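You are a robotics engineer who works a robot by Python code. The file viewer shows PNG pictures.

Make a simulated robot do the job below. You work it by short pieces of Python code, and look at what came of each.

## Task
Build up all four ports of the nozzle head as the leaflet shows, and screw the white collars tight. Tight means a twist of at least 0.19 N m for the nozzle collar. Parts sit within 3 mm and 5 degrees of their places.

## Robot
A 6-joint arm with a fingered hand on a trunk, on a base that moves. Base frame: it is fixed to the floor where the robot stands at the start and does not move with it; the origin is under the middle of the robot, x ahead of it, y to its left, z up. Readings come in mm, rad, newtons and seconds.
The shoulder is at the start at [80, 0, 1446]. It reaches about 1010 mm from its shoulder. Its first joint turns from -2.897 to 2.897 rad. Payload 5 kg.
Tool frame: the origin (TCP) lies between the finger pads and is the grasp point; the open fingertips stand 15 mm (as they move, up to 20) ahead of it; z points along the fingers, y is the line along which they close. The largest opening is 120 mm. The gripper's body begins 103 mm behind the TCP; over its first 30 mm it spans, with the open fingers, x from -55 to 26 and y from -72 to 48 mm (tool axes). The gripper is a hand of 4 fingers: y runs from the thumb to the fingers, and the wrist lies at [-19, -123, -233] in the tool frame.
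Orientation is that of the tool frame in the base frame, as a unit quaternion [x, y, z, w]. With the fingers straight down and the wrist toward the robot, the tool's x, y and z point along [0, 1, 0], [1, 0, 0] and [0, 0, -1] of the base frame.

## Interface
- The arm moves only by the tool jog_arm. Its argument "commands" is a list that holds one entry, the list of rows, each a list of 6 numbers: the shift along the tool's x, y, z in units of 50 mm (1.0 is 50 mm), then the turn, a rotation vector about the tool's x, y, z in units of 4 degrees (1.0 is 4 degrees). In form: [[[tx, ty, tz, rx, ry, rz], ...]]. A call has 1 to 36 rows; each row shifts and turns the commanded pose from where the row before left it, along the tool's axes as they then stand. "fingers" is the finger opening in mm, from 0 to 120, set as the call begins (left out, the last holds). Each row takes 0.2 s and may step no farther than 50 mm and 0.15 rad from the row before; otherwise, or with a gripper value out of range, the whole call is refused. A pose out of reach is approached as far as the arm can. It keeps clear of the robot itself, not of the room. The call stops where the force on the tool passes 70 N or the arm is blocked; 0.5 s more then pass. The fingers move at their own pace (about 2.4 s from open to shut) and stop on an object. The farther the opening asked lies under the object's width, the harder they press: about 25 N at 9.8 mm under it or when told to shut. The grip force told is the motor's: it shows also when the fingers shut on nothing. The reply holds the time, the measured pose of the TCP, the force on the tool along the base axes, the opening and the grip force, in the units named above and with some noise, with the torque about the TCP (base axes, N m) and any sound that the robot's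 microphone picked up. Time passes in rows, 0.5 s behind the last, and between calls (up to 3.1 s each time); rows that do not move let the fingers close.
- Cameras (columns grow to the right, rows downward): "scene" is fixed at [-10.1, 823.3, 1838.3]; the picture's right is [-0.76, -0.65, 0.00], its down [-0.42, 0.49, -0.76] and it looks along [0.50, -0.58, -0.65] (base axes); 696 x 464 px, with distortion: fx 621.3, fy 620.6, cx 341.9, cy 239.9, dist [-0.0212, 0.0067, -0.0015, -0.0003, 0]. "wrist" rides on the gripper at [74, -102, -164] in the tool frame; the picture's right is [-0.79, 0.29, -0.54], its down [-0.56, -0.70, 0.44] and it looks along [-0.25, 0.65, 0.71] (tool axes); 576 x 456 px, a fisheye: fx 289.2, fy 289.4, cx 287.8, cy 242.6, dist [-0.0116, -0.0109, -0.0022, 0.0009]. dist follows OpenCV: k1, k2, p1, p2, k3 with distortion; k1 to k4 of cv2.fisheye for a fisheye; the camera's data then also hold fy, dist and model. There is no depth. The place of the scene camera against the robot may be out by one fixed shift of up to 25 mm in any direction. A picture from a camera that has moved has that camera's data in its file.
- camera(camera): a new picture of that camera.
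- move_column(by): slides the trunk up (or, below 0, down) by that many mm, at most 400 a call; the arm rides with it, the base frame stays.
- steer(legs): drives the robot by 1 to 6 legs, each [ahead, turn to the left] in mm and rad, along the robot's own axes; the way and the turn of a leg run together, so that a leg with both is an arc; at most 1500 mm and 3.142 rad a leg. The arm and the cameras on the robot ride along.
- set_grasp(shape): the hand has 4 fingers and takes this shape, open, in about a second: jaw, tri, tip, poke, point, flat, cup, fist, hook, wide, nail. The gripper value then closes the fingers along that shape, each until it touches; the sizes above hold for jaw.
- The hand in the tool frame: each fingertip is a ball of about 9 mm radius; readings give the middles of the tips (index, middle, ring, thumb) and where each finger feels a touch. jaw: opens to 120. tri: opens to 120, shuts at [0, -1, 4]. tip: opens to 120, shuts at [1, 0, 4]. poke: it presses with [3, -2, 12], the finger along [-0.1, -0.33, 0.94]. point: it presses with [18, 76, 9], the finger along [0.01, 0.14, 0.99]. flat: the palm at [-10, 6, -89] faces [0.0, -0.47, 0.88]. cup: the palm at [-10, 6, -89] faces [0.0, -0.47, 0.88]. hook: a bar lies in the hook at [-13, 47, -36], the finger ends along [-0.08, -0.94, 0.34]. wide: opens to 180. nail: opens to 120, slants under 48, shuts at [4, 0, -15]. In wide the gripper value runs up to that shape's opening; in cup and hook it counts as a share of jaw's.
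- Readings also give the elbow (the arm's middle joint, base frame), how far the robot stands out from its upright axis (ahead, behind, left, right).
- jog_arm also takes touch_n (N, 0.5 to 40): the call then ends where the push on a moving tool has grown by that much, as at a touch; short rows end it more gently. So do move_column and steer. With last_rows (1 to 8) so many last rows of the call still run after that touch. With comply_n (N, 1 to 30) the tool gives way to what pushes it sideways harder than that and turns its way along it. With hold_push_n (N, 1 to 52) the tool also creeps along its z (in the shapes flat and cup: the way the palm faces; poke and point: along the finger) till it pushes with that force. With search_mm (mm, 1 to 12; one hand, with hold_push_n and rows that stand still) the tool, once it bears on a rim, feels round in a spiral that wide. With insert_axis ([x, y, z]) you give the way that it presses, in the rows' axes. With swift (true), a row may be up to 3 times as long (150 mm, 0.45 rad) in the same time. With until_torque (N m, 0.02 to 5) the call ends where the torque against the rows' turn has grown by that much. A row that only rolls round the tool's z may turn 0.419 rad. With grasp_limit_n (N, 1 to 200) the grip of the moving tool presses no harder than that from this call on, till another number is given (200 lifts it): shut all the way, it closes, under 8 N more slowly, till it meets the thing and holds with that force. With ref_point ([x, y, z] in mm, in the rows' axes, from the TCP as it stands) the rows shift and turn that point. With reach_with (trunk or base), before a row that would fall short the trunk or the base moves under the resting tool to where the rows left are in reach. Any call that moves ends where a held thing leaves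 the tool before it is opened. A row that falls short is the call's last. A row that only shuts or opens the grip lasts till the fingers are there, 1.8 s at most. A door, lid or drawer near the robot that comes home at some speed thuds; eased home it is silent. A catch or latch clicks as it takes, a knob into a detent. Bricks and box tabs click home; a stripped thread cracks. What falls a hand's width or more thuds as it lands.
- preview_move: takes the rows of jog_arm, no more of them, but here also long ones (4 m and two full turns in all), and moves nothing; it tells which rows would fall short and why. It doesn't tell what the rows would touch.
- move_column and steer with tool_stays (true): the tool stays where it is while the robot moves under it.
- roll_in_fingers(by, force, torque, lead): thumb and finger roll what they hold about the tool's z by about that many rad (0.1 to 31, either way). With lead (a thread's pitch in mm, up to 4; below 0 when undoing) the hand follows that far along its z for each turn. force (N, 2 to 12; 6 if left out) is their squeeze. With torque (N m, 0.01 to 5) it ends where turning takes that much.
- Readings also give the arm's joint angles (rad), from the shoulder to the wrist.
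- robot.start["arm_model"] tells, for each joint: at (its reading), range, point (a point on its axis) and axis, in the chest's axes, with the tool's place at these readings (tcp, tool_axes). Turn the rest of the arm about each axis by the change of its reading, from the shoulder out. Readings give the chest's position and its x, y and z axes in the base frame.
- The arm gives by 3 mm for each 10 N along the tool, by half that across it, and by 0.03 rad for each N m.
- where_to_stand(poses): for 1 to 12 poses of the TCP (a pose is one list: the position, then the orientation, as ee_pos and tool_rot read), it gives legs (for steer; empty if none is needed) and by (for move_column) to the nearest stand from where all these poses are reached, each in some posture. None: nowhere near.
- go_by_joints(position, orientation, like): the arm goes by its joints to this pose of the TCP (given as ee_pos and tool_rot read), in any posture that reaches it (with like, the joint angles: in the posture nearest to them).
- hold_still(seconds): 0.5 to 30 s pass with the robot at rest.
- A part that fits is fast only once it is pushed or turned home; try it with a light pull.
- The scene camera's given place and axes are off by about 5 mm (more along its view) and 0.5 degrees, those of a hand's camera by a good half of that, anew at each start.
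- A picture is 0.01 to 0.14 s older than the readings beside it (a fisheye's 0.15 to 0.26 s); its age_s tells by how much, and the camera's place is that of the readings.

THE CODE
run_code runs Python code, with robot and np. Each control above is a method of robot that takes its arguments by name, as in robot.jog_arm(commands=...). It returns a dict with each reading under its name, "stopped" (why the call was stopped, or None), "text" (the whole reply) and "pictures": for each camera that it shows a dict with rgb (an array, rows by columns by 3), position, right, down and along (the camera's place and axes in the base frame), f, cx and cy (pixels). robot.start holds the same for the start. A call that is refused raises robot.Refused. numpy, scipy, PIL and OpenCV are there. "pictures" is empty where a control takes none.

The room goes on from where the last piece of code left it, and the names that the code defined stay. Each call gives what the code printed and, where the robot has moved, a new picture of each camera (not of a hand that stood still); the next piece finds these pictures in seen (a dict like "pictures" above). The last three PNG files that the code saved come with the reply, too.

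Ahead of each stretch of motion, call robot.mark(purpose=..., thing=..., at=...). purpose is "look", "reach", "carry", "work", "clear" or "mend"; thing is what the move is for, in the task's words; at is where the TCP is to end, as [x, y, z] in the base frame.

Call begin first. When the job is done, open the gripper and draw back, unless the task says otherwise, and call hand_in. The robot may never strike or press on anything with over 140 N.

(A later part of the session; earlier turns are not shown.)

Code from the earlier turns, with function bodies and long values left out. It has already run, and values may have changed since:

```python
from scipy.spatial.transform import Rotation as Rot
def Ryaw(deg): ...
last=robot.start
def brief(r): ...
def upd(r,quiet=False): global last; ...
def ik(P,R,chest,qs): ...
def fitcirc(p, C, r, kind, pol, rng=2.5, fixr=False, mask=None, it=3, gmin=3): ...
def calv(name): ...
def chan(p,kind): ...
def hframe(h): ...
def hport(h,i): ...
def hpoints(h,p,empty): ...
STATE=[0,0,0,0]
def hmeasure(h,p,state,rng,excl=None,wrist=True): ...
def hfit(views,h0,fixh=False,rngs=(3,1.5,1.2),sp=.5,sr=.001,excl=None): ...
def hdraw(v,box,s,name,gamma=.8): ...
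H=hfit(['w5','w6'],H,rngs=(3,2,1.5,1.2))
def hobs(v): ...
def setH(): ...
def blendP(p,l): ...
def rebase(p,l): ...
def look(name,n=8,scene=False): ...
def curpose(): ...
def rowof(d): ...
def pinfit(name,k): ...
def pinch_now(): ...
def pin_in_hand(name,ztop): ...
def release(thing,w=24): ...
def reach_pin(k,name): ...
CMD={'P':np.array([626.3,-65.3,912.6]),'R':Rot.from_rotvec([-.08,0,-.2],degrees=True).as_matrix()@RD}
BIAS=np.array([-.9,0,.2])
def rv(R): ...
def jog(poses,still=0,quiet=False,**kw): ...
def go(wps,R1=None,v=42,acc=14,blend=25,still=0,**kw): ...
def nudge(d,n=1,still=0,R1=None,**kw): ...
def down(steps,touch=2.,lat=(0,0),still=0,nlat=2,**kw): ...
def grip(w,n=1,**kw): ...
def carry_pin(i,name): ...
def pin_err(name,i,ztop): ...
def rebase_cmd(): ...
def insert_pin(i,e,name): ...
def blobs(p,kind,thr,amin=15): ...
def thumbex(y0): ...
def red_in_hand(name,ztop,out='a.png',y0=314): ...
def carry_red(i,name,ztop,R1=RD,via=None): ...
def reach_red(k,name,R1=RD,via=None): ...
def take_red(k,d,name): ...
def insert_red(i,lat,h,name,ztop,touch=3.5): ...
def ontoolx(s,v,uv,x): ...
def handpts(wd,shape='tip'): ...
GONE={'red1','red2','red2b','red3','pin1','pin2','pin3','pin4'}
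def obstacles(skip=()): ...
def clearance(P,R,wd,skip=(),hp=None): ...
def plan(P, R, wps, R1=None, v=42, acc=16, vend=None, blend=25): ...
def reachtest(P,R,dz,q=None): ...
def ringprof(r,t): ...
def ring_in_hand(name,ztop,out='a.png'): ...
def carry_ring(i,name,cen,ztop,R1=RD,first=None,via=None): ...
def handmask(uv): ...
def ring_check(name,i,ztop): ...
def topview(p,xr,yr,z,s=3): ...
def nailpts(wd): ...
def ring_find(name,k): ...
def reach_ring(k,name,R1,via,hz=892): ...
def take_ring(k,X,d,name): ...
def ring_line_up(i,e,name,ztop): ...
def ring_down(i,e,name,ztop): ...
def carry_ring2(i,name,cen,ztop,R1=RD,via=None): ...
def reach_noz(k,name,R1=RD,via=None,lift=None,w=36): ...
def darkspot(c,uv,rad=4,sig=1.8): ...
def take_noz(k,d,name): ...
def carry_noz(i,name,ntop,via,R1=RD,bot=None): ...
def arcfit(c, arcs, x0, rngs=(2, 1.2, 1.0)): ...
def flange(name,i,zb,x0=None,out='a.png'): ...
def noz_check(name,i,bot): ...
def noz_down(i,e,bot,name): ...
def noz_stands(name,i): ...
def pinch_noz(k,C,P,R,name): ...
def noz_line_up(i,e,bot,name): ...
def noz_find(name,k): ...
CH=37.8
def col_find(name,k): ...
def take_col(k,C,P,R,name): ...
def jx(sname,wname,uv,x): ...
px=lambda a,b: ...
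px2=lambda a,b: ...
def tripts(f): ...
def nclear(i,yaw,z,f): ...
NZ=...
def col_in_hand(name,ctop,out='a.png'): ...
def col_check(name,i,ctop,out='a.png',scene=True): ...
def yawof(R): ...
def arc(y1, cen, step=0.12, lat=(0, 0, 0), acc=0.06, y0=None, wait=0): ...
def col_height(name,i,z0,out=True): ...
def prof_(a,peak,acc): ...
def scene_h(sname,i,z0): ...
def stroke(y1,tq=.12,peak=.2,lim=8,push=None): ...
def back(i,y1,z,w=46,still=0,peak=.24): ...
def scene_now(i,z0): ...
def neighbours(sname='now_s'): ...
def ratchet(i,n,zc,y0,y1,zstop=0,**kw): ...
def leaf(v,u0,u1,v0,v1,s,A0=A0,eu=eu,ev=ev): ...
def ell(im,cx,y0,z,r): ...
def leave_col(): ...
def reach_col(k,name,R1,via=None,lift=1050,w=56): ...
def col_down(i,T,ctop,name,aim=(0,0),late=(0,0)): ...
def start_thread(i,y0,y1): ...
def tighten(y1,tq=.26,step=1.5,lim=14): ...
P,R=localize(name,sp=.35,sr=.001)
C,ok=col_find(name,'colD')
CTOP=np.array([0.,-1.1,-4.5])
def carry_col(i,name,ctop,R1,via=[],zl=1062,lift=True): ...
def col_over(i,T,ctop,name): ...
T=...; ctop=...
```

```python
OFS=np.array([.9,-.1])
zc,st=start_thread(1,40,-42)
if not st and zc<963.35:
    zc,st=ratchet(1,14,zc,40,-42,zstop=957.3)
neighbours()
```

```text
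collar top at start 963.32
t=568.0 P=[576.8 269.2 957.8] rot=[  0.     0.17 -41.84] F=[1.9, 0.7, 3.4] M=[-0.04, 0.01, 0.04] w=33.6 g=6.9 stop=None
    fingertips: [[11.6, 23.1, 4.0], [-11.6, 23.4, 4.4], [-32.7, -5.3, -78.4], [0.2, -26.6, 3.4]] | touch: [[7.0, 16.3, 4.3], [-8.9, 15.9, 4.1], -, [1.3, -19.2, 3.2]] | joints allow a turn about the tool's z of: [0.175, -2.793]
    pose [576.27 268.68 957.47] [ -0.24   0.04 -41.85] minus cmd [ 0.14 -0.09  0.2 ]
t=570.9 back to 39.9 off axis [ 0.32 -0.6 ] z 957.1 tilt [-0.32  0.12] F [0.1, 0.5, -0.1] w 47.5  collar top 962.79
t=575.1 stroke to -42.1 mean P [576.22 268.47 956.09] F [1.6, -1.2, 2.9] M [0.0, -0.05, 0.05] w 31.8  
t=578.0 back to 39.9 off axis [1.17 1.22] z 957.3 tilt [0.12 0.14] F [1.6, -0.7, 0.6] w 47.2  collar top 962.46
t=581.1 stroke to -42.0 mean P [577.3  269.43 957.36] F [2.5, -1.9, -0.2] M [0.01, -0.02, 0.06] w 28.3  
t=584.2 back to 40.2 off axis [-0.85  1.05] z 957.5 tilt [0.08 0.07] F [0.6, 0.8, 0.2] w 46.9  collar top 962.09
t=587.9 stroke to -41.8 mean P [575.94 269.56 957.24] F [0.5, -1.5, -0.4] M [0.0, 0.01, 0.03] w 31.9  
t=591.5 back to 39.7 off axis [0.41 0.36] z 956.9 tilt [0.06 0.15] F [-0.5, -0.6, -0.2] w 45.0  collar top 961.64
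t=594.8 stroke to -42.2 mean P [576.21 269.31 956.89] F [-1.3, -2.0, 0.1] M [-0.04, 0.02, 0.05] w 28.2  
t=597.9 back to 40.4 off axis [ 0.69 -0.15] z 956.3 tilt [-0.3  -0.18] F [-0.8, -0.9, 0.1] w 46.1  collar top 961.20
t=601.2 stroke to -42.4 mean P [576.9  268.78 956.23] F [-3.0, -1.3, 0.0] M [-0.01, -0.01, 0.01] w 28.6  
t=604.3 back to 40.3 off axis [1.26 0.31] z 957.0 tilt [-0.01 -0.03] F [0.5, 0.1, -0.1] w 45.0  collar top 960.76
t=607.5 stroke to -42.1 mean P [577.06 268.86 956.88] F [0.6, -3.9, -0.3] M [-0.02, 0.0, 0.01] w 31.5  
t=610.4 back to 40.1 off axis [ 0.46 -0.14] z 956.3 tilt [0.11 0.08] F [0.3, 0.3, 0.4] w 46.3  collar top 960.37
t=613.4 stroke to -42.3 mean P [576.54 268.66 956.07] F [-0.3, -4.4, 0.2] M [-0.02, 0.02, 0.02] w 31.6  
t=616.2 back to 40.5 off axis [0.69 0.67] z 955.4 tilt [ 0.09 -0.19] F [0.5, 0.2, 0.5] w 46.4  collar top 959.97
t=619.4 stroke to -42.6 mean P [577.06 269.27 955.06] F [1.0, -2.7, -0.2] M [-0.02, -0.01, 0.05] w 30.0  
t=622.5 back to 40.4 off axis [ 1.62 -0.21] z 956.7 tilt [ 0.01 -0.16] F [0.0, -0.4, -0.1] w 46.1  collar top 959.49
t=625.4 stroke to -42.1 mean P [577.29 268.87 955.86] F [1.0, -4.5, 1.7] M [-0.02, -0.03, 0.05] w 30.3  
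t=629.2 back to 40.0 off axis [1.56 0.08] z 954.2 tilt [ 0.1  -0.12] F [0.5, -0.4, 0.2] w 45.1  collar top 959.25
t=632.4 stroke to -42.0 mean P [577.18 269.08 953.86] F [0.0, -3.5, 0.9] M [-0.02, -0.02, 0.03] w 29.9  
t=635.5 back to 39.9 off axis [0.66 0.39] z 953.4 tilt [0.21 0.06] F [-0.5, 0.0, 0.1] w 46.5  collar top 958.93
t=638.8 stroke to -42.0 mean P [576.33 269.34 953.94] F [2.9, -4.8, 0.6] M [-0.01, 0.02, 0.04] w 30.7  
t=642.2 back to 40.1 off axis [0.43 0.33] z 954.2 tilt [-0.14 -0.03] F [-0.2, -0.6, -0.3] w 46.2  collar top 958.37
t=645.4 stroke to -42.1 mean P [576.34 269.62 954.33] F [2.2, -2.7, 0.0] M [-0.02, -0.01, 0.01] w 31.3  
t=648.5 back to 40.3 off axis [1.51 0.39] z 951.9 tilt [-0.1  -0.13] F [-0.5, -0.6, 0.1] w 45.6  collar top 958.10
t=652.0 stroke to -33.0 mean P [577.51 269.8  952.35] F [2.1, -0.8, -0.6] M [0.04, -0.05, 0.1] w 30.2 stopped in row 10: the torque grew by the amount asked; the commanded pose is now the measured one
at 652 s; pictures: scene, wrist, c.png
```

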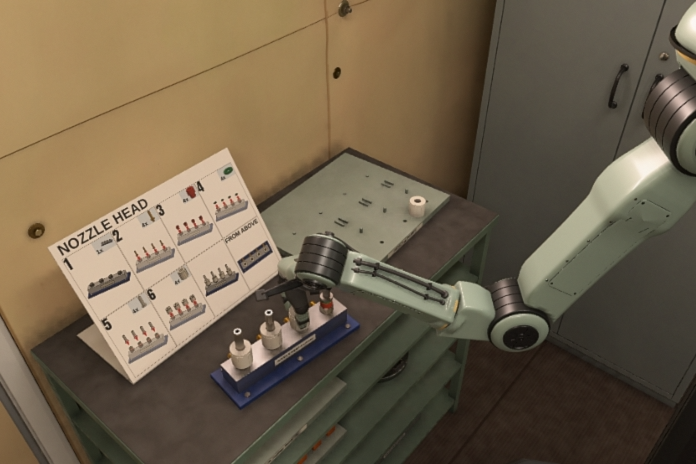

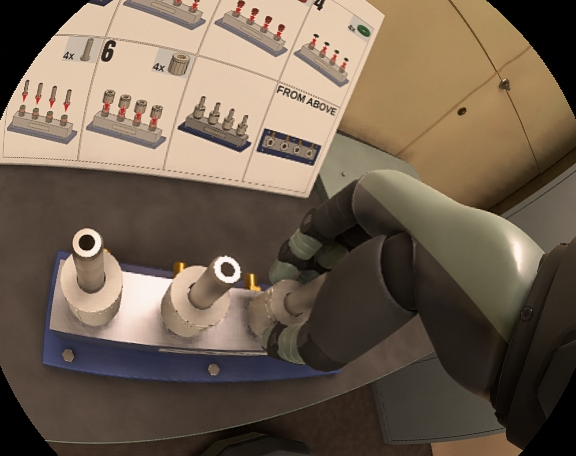

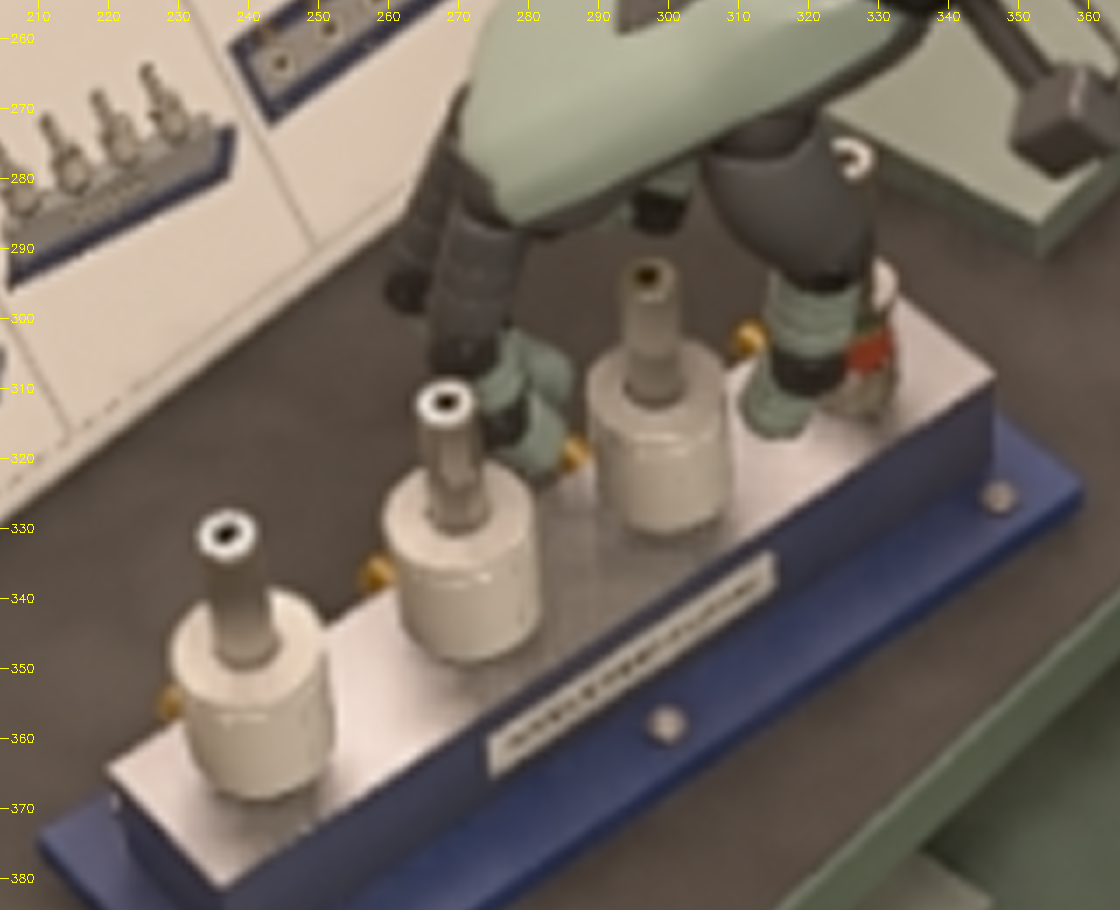

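```python
back(1,20,z=952.8); zc=scene_now(1,957.6); print('collar top',zc)
st=tighten(-40,tq=.28)
```

```text
t=654.6 back to 19.8 off axis [0.5  1.53] z 954.0 tilt [ 0.03 -0.2 ] F [0.4, -0.4, 0.0] w 46.5  collar top 957.7591373384691
t=660.7 P=[578.  273.1 952.9] rot=[ 0.24 -0.08  1.94] F=[0.3, 3.5, 0.2] M=[0.01, 0.0, 0.21] w=29.1 g=14.6 stop=stopped in row 17: the torque grew by the amount asked; the commanded pose is now the measured one
    fingertips: [[11.0, 18.6, 3.5], [-11.8, 23.4, 4.9], [-32.8, -4.5, -78.5], [1.0, -26.5, 3.3]] | touch: [[7.6, 14.1, 4.3], [-10.5, 16.4, 4.8], -, [-0.5, -20.2, 2.9]] | joints allow a turn about the tool's z of: [1.047, -2.094] | stopped in row 17: the torque grew by the amount asked; the commanded pose is now the measured one
turned 17.9 deg ["joints allow a turn about the tool's z of: [1.047, -2.094]", 'stopped in row 17: the torque grew by the amount asked; the commanded pose is now the measured one']
at 661 s; pictures: scene, wrist
```

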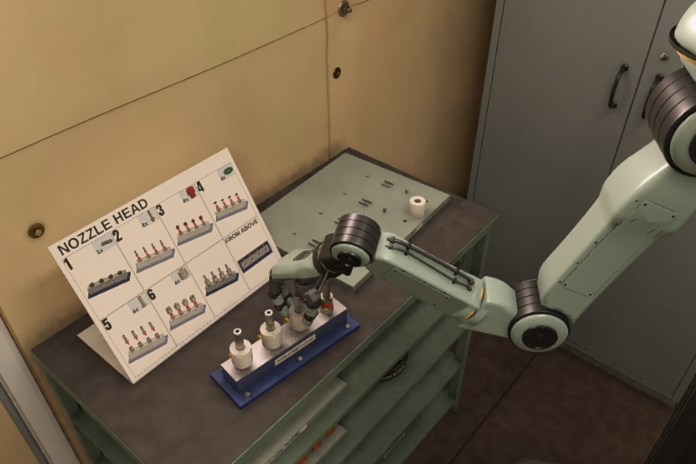

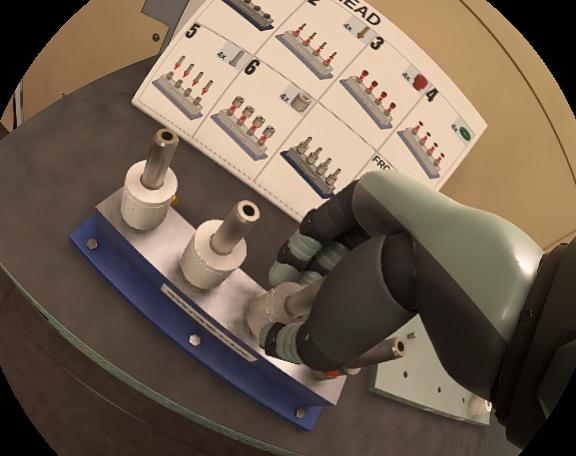

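```python
r=upd(robot.jog_arm(commands=[[[0,0,0,0,0,1.1/4]]*2+[[0.]*6]*2])); print([l for l in r['text'].split('\n')][-3:])
```

```text
t=661.6 P=[578.1 273.5 952.8] rot=[ 0.32 -0.16 -0.08] F=[-0.4, 4.5, -0.7] M=[-0.03, 0.0, 0.28] w=29.1 g=13.8 stop=None
    mean force: [0.25, 3.71, 0.13] | fingertips: [[11.0, 18.6, 3.5], [-11.8, 23.4, 4.9], [-32.8, -4.5, -78.5], [1.0, -26.5, 3.3]] | touch: [[6.6, 14.4, 4.2], [-11.3, 15.9, 5.3], -, [-0.6, -20.4, 2.9]] | joints allow a turn about the tool's z of: [1.047, -2.269]
['stands out: [647.0, 296.0, 363.0, 338.0]', 'chest position: [0.4, 1.1, 1428.7]', 'chest axes: [[1.0, 0.0001, -0.0003], [-0.0001, 1.0, -0.0006], [0.0003, 0.0006, 1.0]]']
at 662 s; pictures: scene, wrist
```

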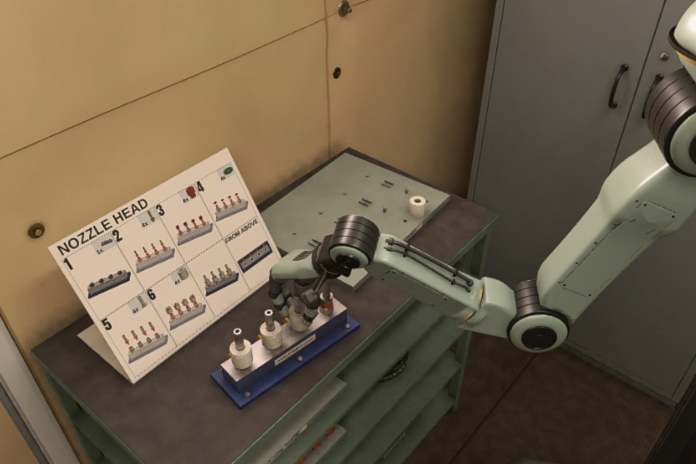

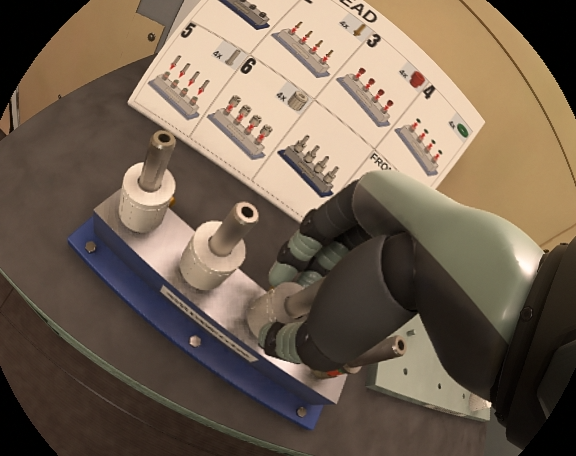

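```python
STATE[1]=3
for dz in (-17,20,50):
    q=np.array(last['joint angles']); ch=np.array([1,-.6,1445.4+dz]); out=[]
    for y in (40,20,0,-20,-42,-50,-60,-68):
        q,e=ik(np.array([567,202,953.]),Ryaw(y),ch,q); out.append((y,round(q[3],2),round(q[4],2),round(q[5],2),round(q[6],2)))
    print(dz,repr(out).replace('np.float64',''))
print([(y,nclear(0,y,953,0)[1],nclear(0,y,953,.55)[1]) for y in (-70,-64,-58,-50)].__repr__().replace('np.float64',''))
q=np.array(last['joint angles']); ch=np.array([1,-.6,1445.4-17])
for y in (-20,-42,-52,-62): q,e=ik(np.array([577,269,953.]),Ryaw(y),ch,q); print('port 2',y,q)
print(reachtest((629,-210,913),Ryaw(15),50))
```

```text
-17 [(40, (1.96), (0.26), (-1.54), (-0.36)), (20, (2.01), (-0.01), (-1.51), (0.01)), (0, (2.0), (-0.27), (-1.56), (0.39)), (-20, (1.93), (-0.5), (-1.68), (0.73)), (-42, (1.8), (-0.66), (-1.86), (1.08)), (-50, (1.75), (-0.69), (-1.93), (1.2)), (-60, (1.67), (-0.72), (-2.01), (1.35)), (-68, (1.61), (-0.73), (-2.07), (1.47))]
20 [(40, (1.89), (0.26), (-1.44), (-0.39)), (20, (1.94), (-0.01), (-1.4), (0.01)), (0, (1.93), (-0.28), (-1.46), (0.42)), (-20, (1.86), (-0.49), (-1.59), (0.78)), (-42, (1.73), (-0.64), (-1.78), (1.14)), (-50, (1.68), (-0.67), (-1.85), (1.27)), (-60, (1.6), (-0.69), (-1.94), (1.42)), (-68, (1.54), (-0.7), (-2.0), (1.54))]
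50 [(40, (1.83), (0.26), (-1.36), (-0.41)), (20, (1.87), (-0.01), (-1.31), (0.01)), (0, (1.86), (-0.28), (-1.37), (0.44)), (-20, (1.8), (-0.49), (-1.52), (0.82)), (-42, (1.67), (-0.63), (-1.71), (1.19)), (-50, (1.61), (-0.66), (-1.79), (1.32)), (-60, (1.54), (-0.68), (-1.87), (1.47)), (-68, (1.47), (-0.67), (-1.94), (1.6))]
[(-70, (10.9), (8.4)), (-64, (13.9), (12.1)), (-58, (17.3), (15.9)), (-50, (22.0), (21.3))]
port 2 -20 [-0.66  0.31  0.    1.78 -0.54 -1.69  0.84]
port 2 -42 [-0.71  0.4   0.    1.63 -0.67 -1.86  1.19]
port 2 -52 [-0.72  0.45  0.    1.55 -0.7  -1.94  1.34]
port 2 -62 [-0.72  0.51  0.    1.46 -0.71 -2.02  1.5 ]
(array([ 0.54,  0.32,  0.  ,  1.44,  0.47, -1.3 , -0.82]), np.float64(3.9269807864333183e-13))
at 662 s; pictures: none, as the robot has not moved
```

```python
leave_col(); upd(robot.move_column(by=60))
C,P,R,ok=reach_col('colC','w120',Ryaw(12),via=[(590,140,1042)],lift=1046)
print([round(scene_h('w120_s',i,957.5),2) for i in (1,2,3)])
```

```text
t=663.1 P=[577.7 270.9 953.8] rot=[ 0.24 -0.24 -0.65] F=[-0.4, -0.4, 0.9] M=[0.03, 0.03, 0.01] w=55.2 g=0.0 stop=None
    mean force: [0.09, 1.34, -0.61] | fingertips: [[11.9, 37.1, 5.5], [-10.4, 37.2, 4.9], [-33.1, -7.8, -65.4], [-0.2, -38.0, 3.4]] | joints allow a turn about the tool's z of: [1.047, -2.269]
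    pose [576.76 272.54 954.46] [ 0.08 -0.22 -0.59] minus cmd [0.08 1.64 0.59]
t=664.4 P=[ 577.3  272.3 1013.4] rot=[ 0.16 -0.16 -0.49] F=[-0.1, -0.6, 0.5] M=[-0.04, -0.02, 0.0] w=55.9 g=0.1 stop=None
    fingertips: [[11.9, 37.1, 5.5], [-10.4, 37.2, 4.9], [-33.1, -7.8, -65.4], [-0.2, -38.0, 3.4]]
t=668.6 P=[ 631.1 -209.6  931.8] rot=[ 0.16  0.   12.09] F=[1.2, 0.2, -0.7] M=[-0.01, -0.01, -0.02] w=55.9 g=0.0 stop=None
    mean force: [0.31, -0.16, -0.23] | fingertips: [[11.9, 37.1, 5.5], [-11.8, 37.2, 5.1], [-33.1, -7.8, -65.4], [-0.2, -38.0, 3.4]] | joints allow a turn about the tool's z of: [2.967, -1.571]
    pose [ 630.13 -209.52  933.25] [ 0.05  0.02 12.14] minus cmd [-0.99  0.36 -1.7 ]
w120 loc [ 630.97 -209.84  933.12] [ 0.26 -0.17 11.72] n 3 rms 0.06
colC [ 629.21 -210.07  917.65] [ 629.08 -210.07  917.65] r 8.62 rms 0.28 n 48
collar in tool [ 0.1  -1.95 15.46] True
[np.float64(957.81), np.float64(957.77), np.float64(957.47)]
at 669 s; pictures: scene, wrist, b.png, a.png
```

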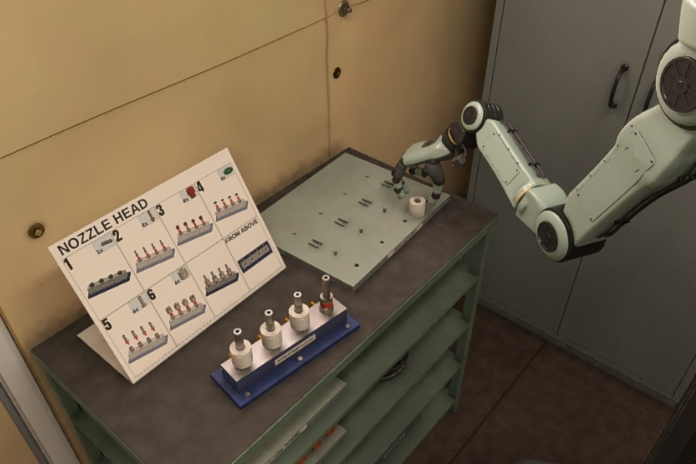

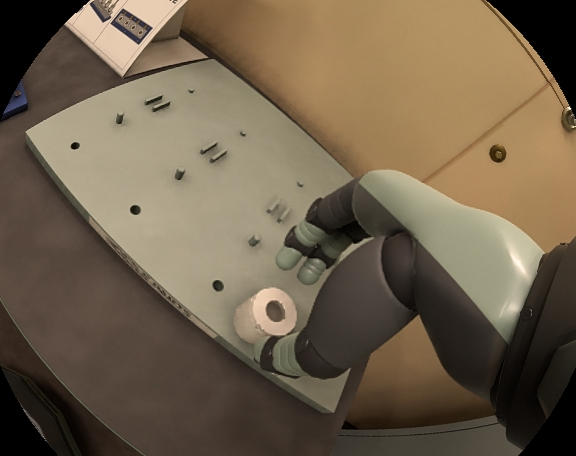

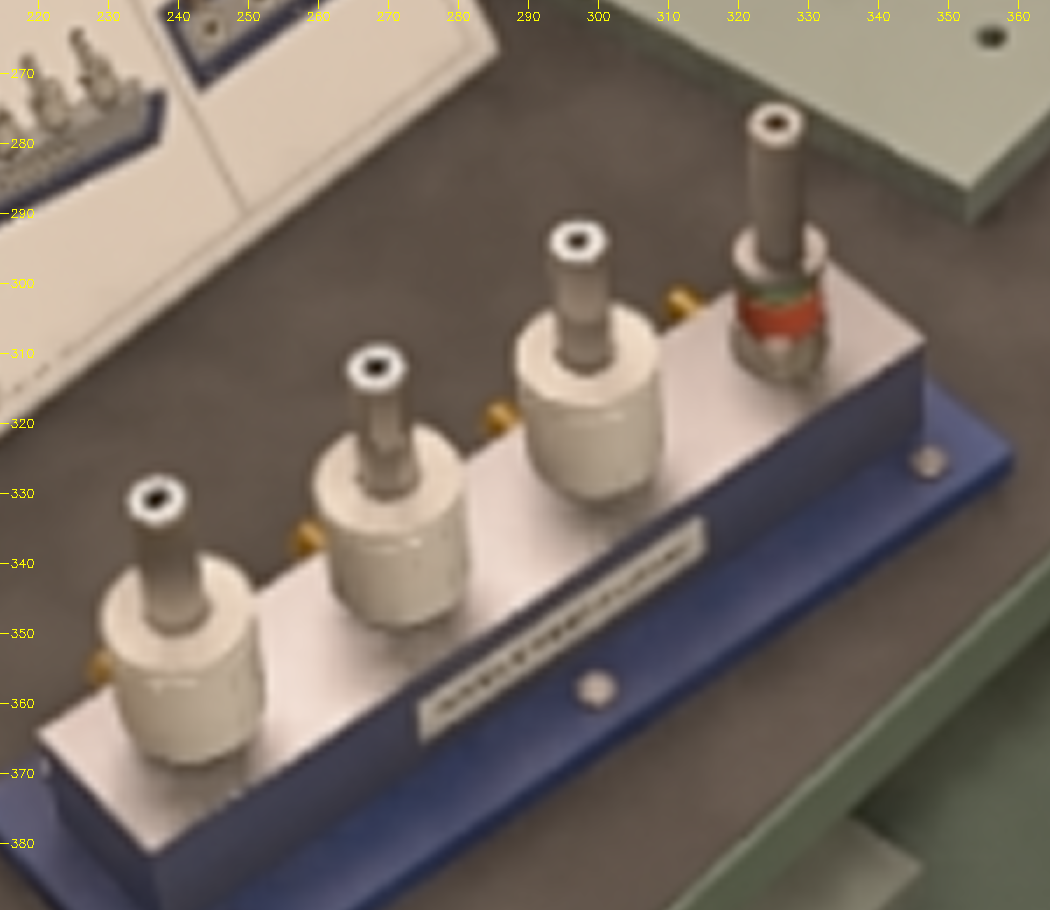

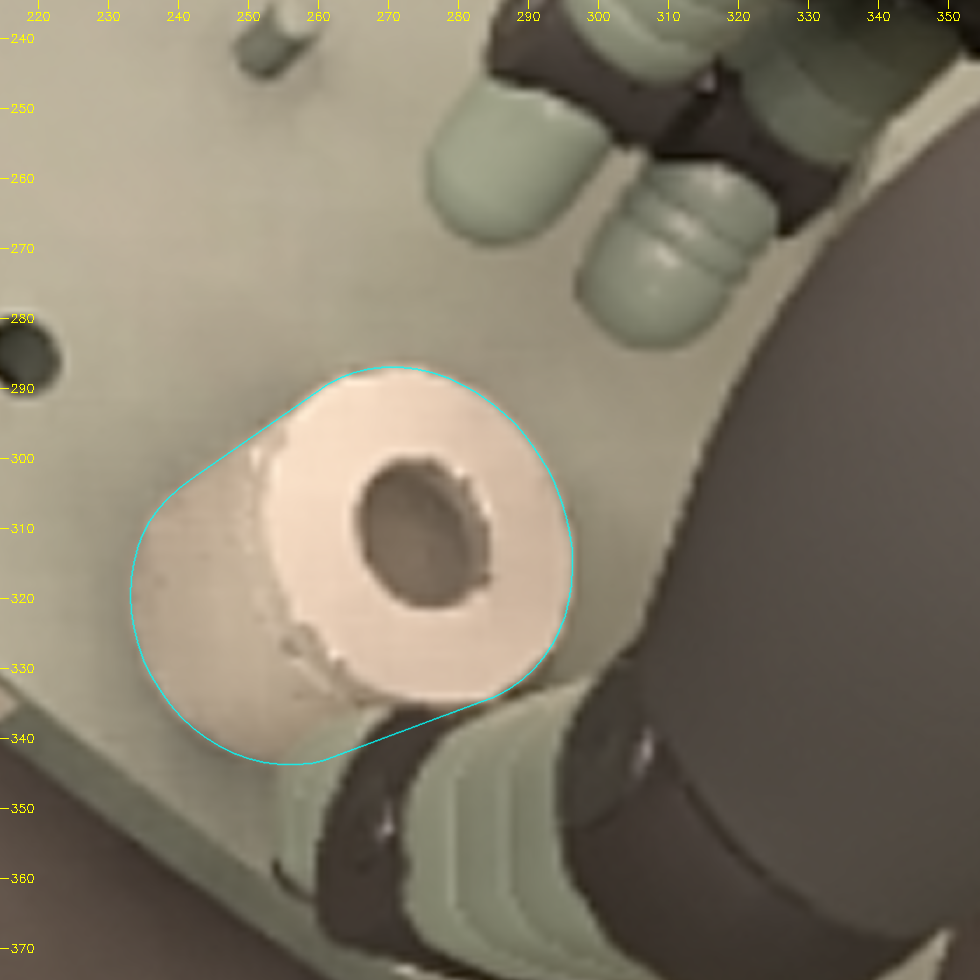

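```python
ctop=take_col('colC',C,P,R,'w121'); GONE.add('colC')
assert last['gripper_force']>4 and last['width']>22 and np.linalg.norm(ctop[:2]-CTOP[:2])<3
T,B,ctop=carry_col(0,'w122',ctop,Ryaw(39),via=[(580,110,1064)])
```

```text
t=669.9 P=[ 630.  -210.4  911.8] rot=[ 0.16  0.   12.09] F=[-0.3, 0.3, 0.3] M=[0.01, 0.0, 0.01] w=55.9 g=0.0 stop=None
    mean force: [-0.08, 0.08, -0.69] | fingertips: [[11.9, 37.1, 5.5], [-11.8, 37.2, 5.1], [-33.1, -7.8, -65.4], [-0.2, -38.0, 3.4]] | joints allow a turn about the tool's z of: [2.793, -1.396]
    pose [ 629.09 -209.42  912.79] [ 0.15 -0.03 12.16] minus cmd [-0.8   0.08 -0.4 ]
w121 loc [ 629.32 -209.63  913.54] [ 0.2  -0.07 12.12] n 3 rms 0.05
colC [ 629.21 -209.97  917.65] [ 628.97 -210.19  917.65] r 8.65 rms 0.23 n 48
collar in tool [-0.45 -0.44 -4.11] True
t=672.1 P=[ 629.4 -211.6  912.6] rot=[ 0.16  0.   12.09] F=[-0.1, 0.5, 0.2] M=[-0.02, 0.02, 0.02] w=31.3 g=5.3 stop=None
    mean force: [0.05, -0.08, 0.06] | fingertips: [[10.9, 22.3, 4.9], [-11.5, 21.6, 5.1], [-33.6, -7.1, -74.2], [-0.3, -28.7, 2.6]] | touch: [[6.3, 16.8, 5.3], [-8.8, 15.8, 5.8], -, [0.2, -20.2, 2.6]] | joints allow a turn about the tool's z of: [2.793, -1.396]
    pose [ 629.52 -209.13  913.72] [ 0.16 -0.02 12.07] minus cmd [-0.96  0.62  0.53]
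w121g loc [ 630.23 -209.95  914.28] [ 0.14 -0.05 12.06] n 3 rms 0.04
colC [ 629.26 -210.14  917.65] [ 628.83 -210.22  917.65] r 8.63 rms 0.36 n 48
top in tool [ 0.04 -1.43 -3.37] before [ 0.04 -1.28 -3.37]
t=676.0 P=[ 570.3  199.1 1041.2] rot=[ 0.33 -0.17 38.82] F=[-1.0, 0.3, 0.4] M=[-0.03, -0.02, 0.01] w=30.6 g=6.9 stop=None
    mean force: [0.05, -0.08, -0.42] | fingertips: [[12.2, 23.1, 5.2], [-10.3, 22.3, 5.7], [-33.0, -5.2, -77.6], [-0.3, -28.7, 2.6]] | touch: [[7.8, 16.7, 4.8], [-8.9, 15.7, 5.4], -, [1.4, -20.0, 3.1]] | joints allow a turn about the tool's z of: [1.571, -1.047]
    pose [ 568.91  200.69 1042.19] [ 0.14 -0.06 38.7 ] minus cmd [ 2.2  -1.21  0.36]
w122 pose [ 569.65  200.55 1042.58] [ 0.11 -0.15 38.68] d [ 0.48 -0.1   0.16] n 108 med 0.17
w122 top [-0.14 -1.2  -3.36] bottom [ 0.9  -2.26 33.31] lean deg [ 1.63 -1.67] rms 0.19 n 41
hole [-0.13 -1.18 -3.37] r 8.51 rms 0.29
top - nozzle tip [ 4.12 -1.35 44.34] bottom - nozzle tip [ 2.7  -1.11  7.67] bottom - rim [ 1.27 -2.04 82.24] lean [-2.21  0.38]
at 676 s; pictures: scene, wrist, b.png, a.png, c.png
```

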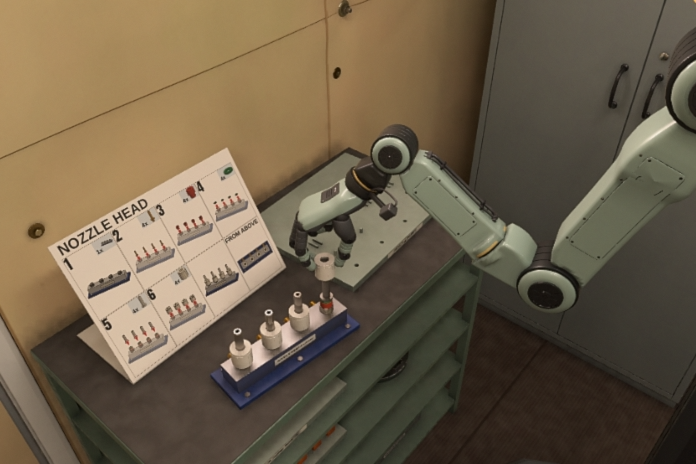

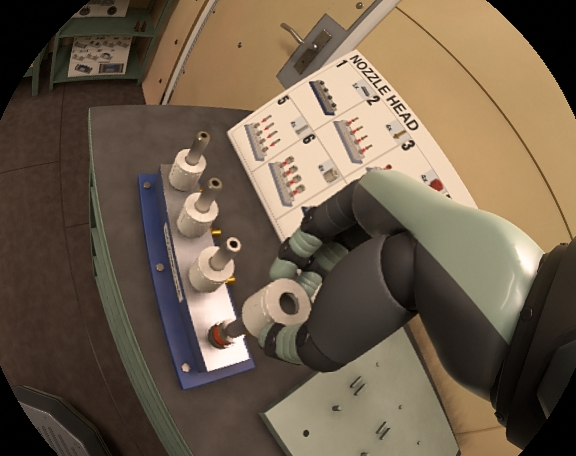

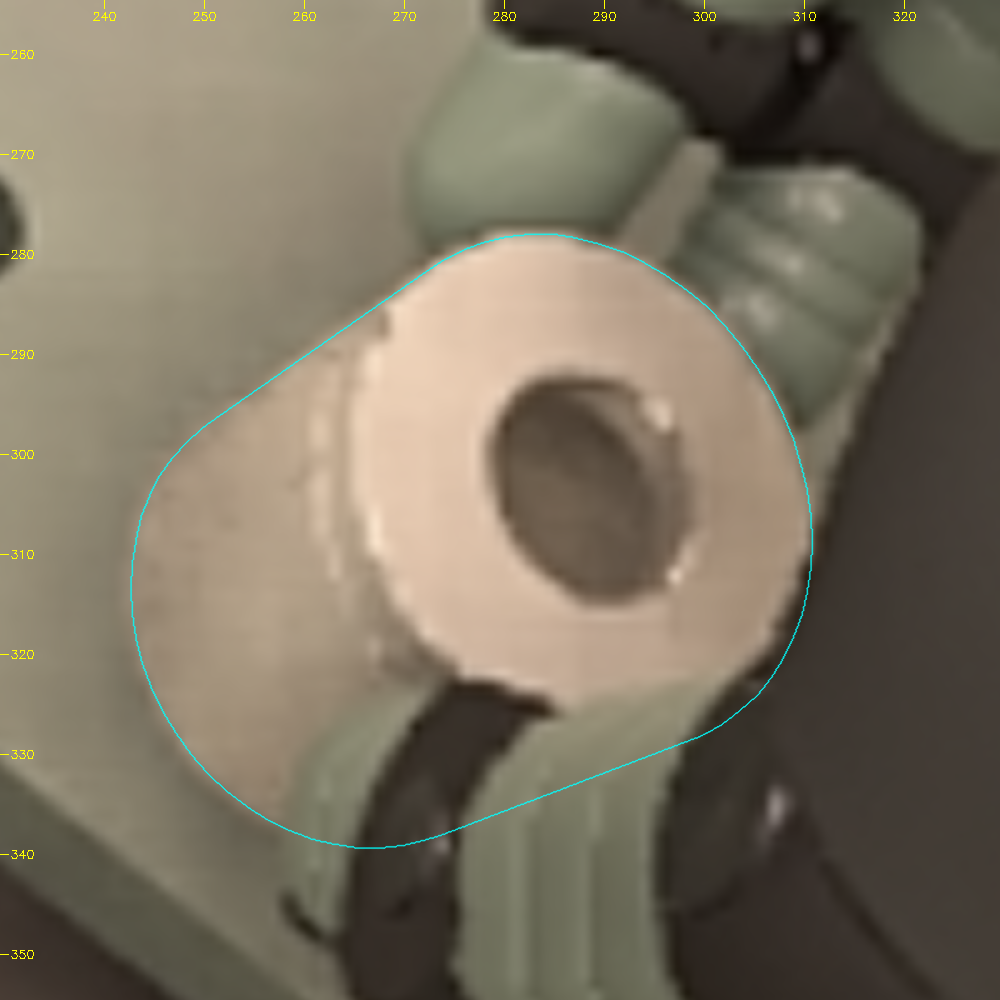

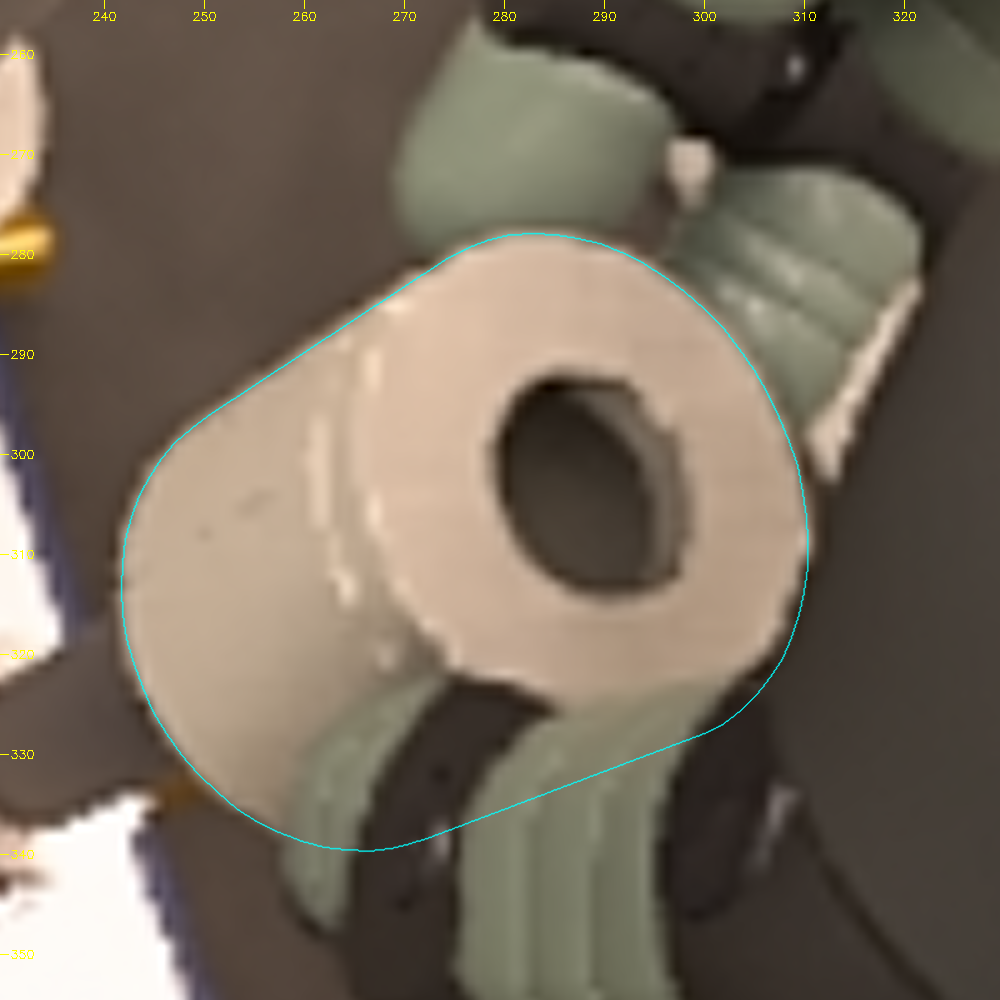

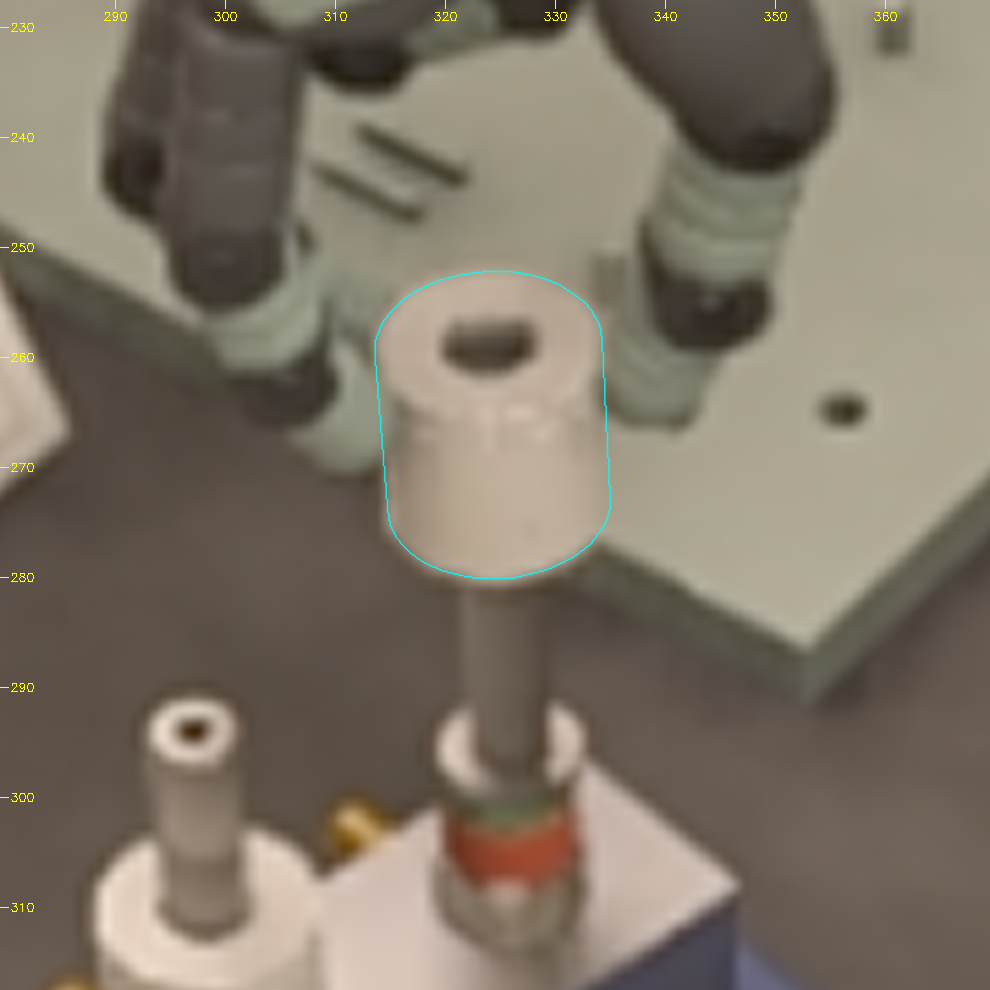

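```python
e=T-NZ[0]; rebase_cmd(); P=CMD['P']+BIAS; d=np.r_[-e[:2]*.9+[.3,.2],-(e[2]-12.5)]
go([P+[d[0],d[1],-4],P+d],Rot.from_rotvec([0,np.radians(-1.2),0]).as_matrix()@CMD['R'],v=9,acc=4,blend=3,still=3)
T,B,ctop=col_check('w123',0,ctop)
c=calv('w123'); print('neighbour tip check',[ (j,fitcirc(c,NZ[j],3.8,'R',1,rng=2.5)['C']-hport(H,j)) for j in (1,2,3)])
```

```text
t=677.9 P=[ 567.   201.1 1009.6] rot=[-0.25 -1.24 38.66] F=[0.2, 0.2, -0.5] M=[-0.01, 0.02, 0.03] w=30.6 g=7.1 stop=None
    mean force: [-0.03, -0.51, -0.01] | fingertips: [[12.2, 23.1, 5.2], [-10.3, 22.3, 5.7], [-33.0, -5.2, -77.6], [-0.3, -28.7, 2.6]] | touch: [[8.0, 16.9, 4.9], [-9.1, 15.7, 5.4], -, [0.8, -19.7, 3.5]] | joints allow a turn about the tool's z of: [1.745, -1.222]
    pose [ 565.29  202.59 1011.23] [-0.43 -1.31 38.75] minus cmd [-0.66  0.48  0.99]
w123 pose [ 566.11  202.27 1011.69] [-0.46 -1.37 38.72] d [ 0.72 -0.04  0.16] n 103 med 0.16
w123 top [-0.18 -1.1  -3.35] bottom [ 0.95 -2.27 33.31] lean deg [ 1.76 -1.82] rms 0.19 n 36
hole [-0.17 -1.09 -3.36] r 8.56 rms 0.28
top - nozzle tip [ 0.6   0.4  13.42] bottom - nozzle tip [ -0.11   0.56 -23.27] bottom - rim [-1.55 -0.37 51.29] lean [-1.11  0.26]
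neighbour tip check [(1, array([ 0.24,  0.06, 74.57])), (2, array([-0.76, -0.27, 74.57])), (3, array([ 0.21, -0.56, 74.57]))]
at 678 s; pictures: scene, wrist, a.png, c.png
```

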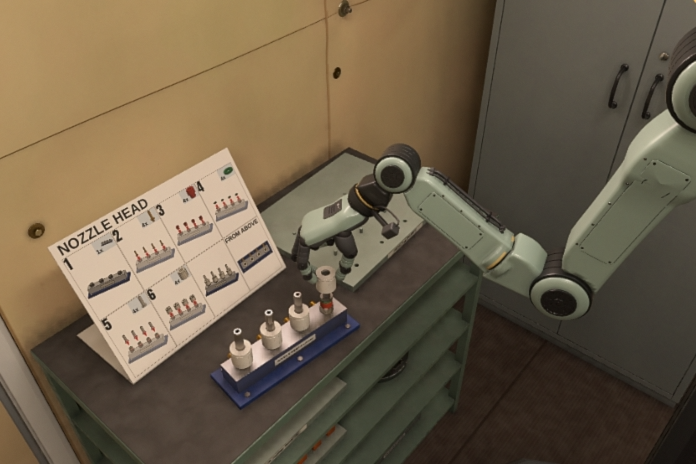

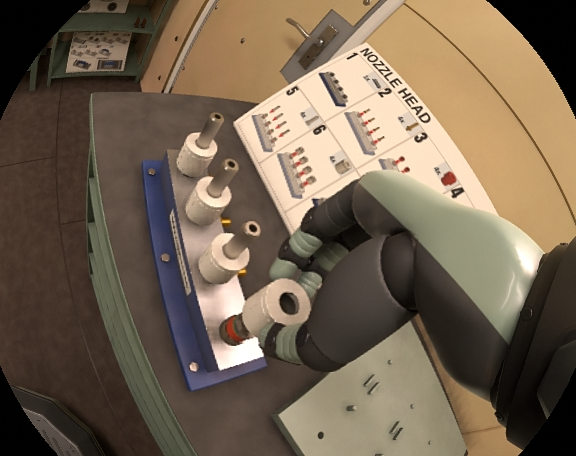

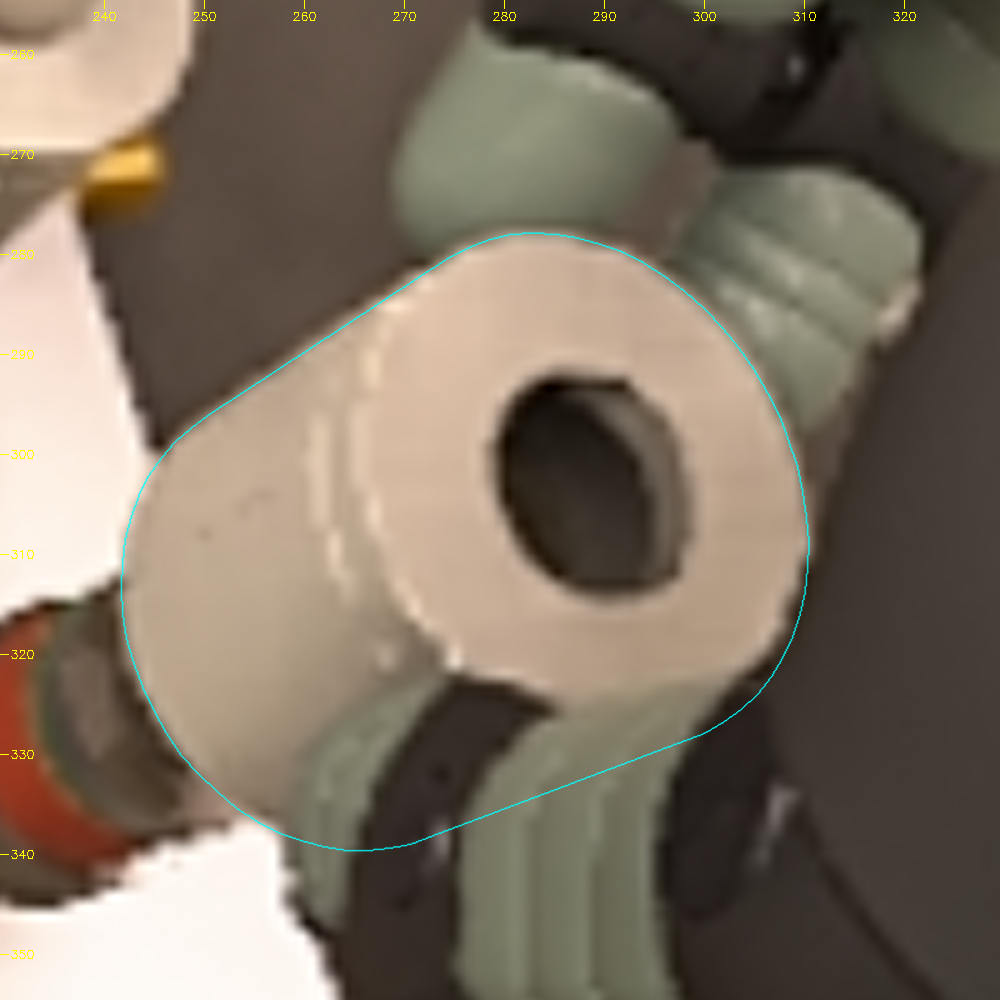

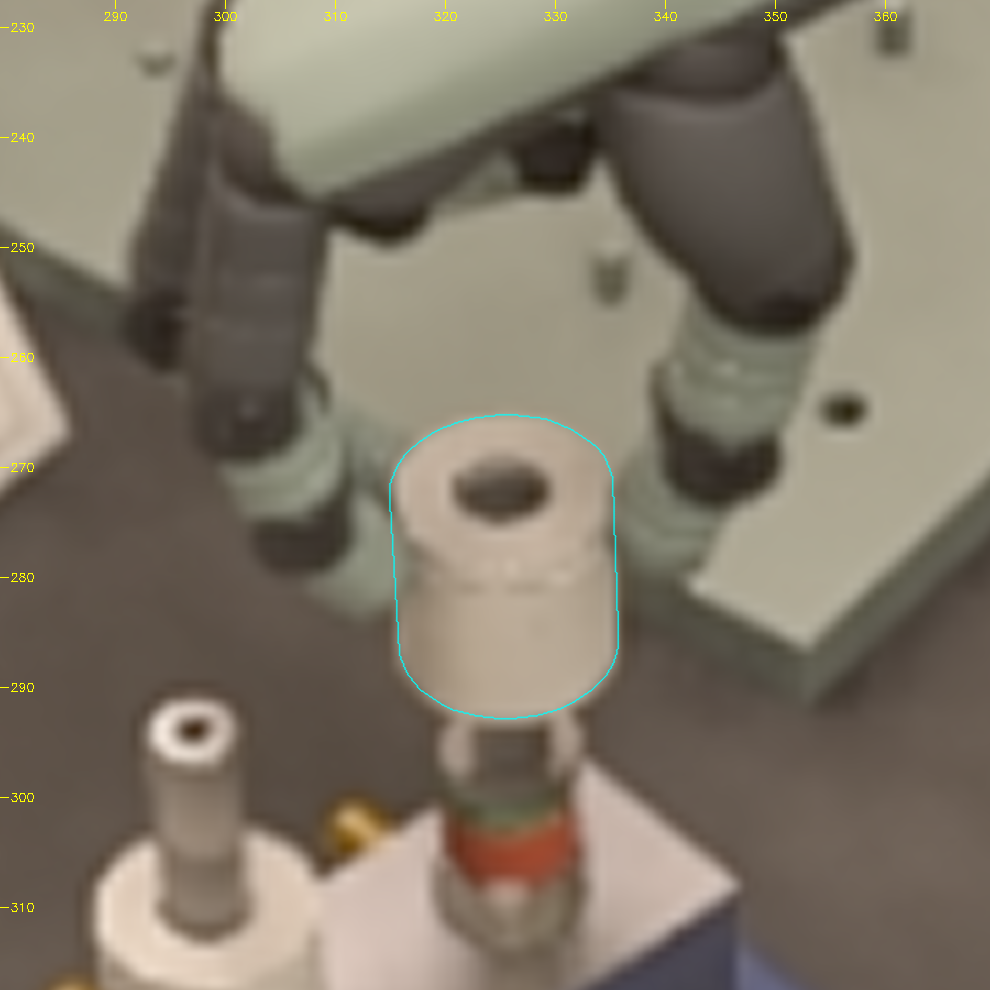

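```python
T,B,ctop=col_down(0,T,ctop,'w124',aim=(.6,.4),late=(1.0,.5))
```

```text
t=683.4 P=[566.3 201.8 958.9] rot=[-0.25 -1.24 38.66] F=[0.3, -1.2, 0.4] M=[0.0, -0.03, 0.03] w=31.1 g=7.1 stop=stopped in row 25: the force on the tool changed by as much as was asked; the commanded pose now lies on the row's line, as far along as the tool got
    fingertips: [[11.7, 22.3, 5.1], [-10.3, 22.3, 5.7], [-33.0, -5.2, -77.6], [-0.3, -28.7, 2.6]] | touch: [[8.4, 17.5, 5.8], [-8.6, 16.0, 5.6], -, [1.4, -20.6, 2.9]] | joints allow a turn about the tool's z of: [1.92, -1.571] | stopped in row 25: the force on the tool changed by as much as was asked; the commanded pose now lies on the row's line, as far along as the tool got
    pose [565.98 203.39 960.35] [-0.47 -1.54 38.74] minus cmd [-0.77  0.3   0.2 ]
w124 pose [566.84 202.82 960.66] [-0.51 -1.57 38.7 ] d [0.82 0.12 0.27] n 80 med 0.14
w124 top [-0.59 -0.72 -3.35] bottom [ 0.61 -2.56 33.28] lean deg [ 1.87 -2.87] rms 0.45 n 31
hole [-0.6  -0.73 -3.35] r 9.14 rms 0.25
top - nozzle tip [  1.87   0.87 -37.59] bottom - nozzle tip [  0.73   0.68 -74.28] bottom - rim [-0.71 -0.25  0.29] lean [-1.78 -0.29]
at 683 s; pictures: scene, wrist, a.png, c.png
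```

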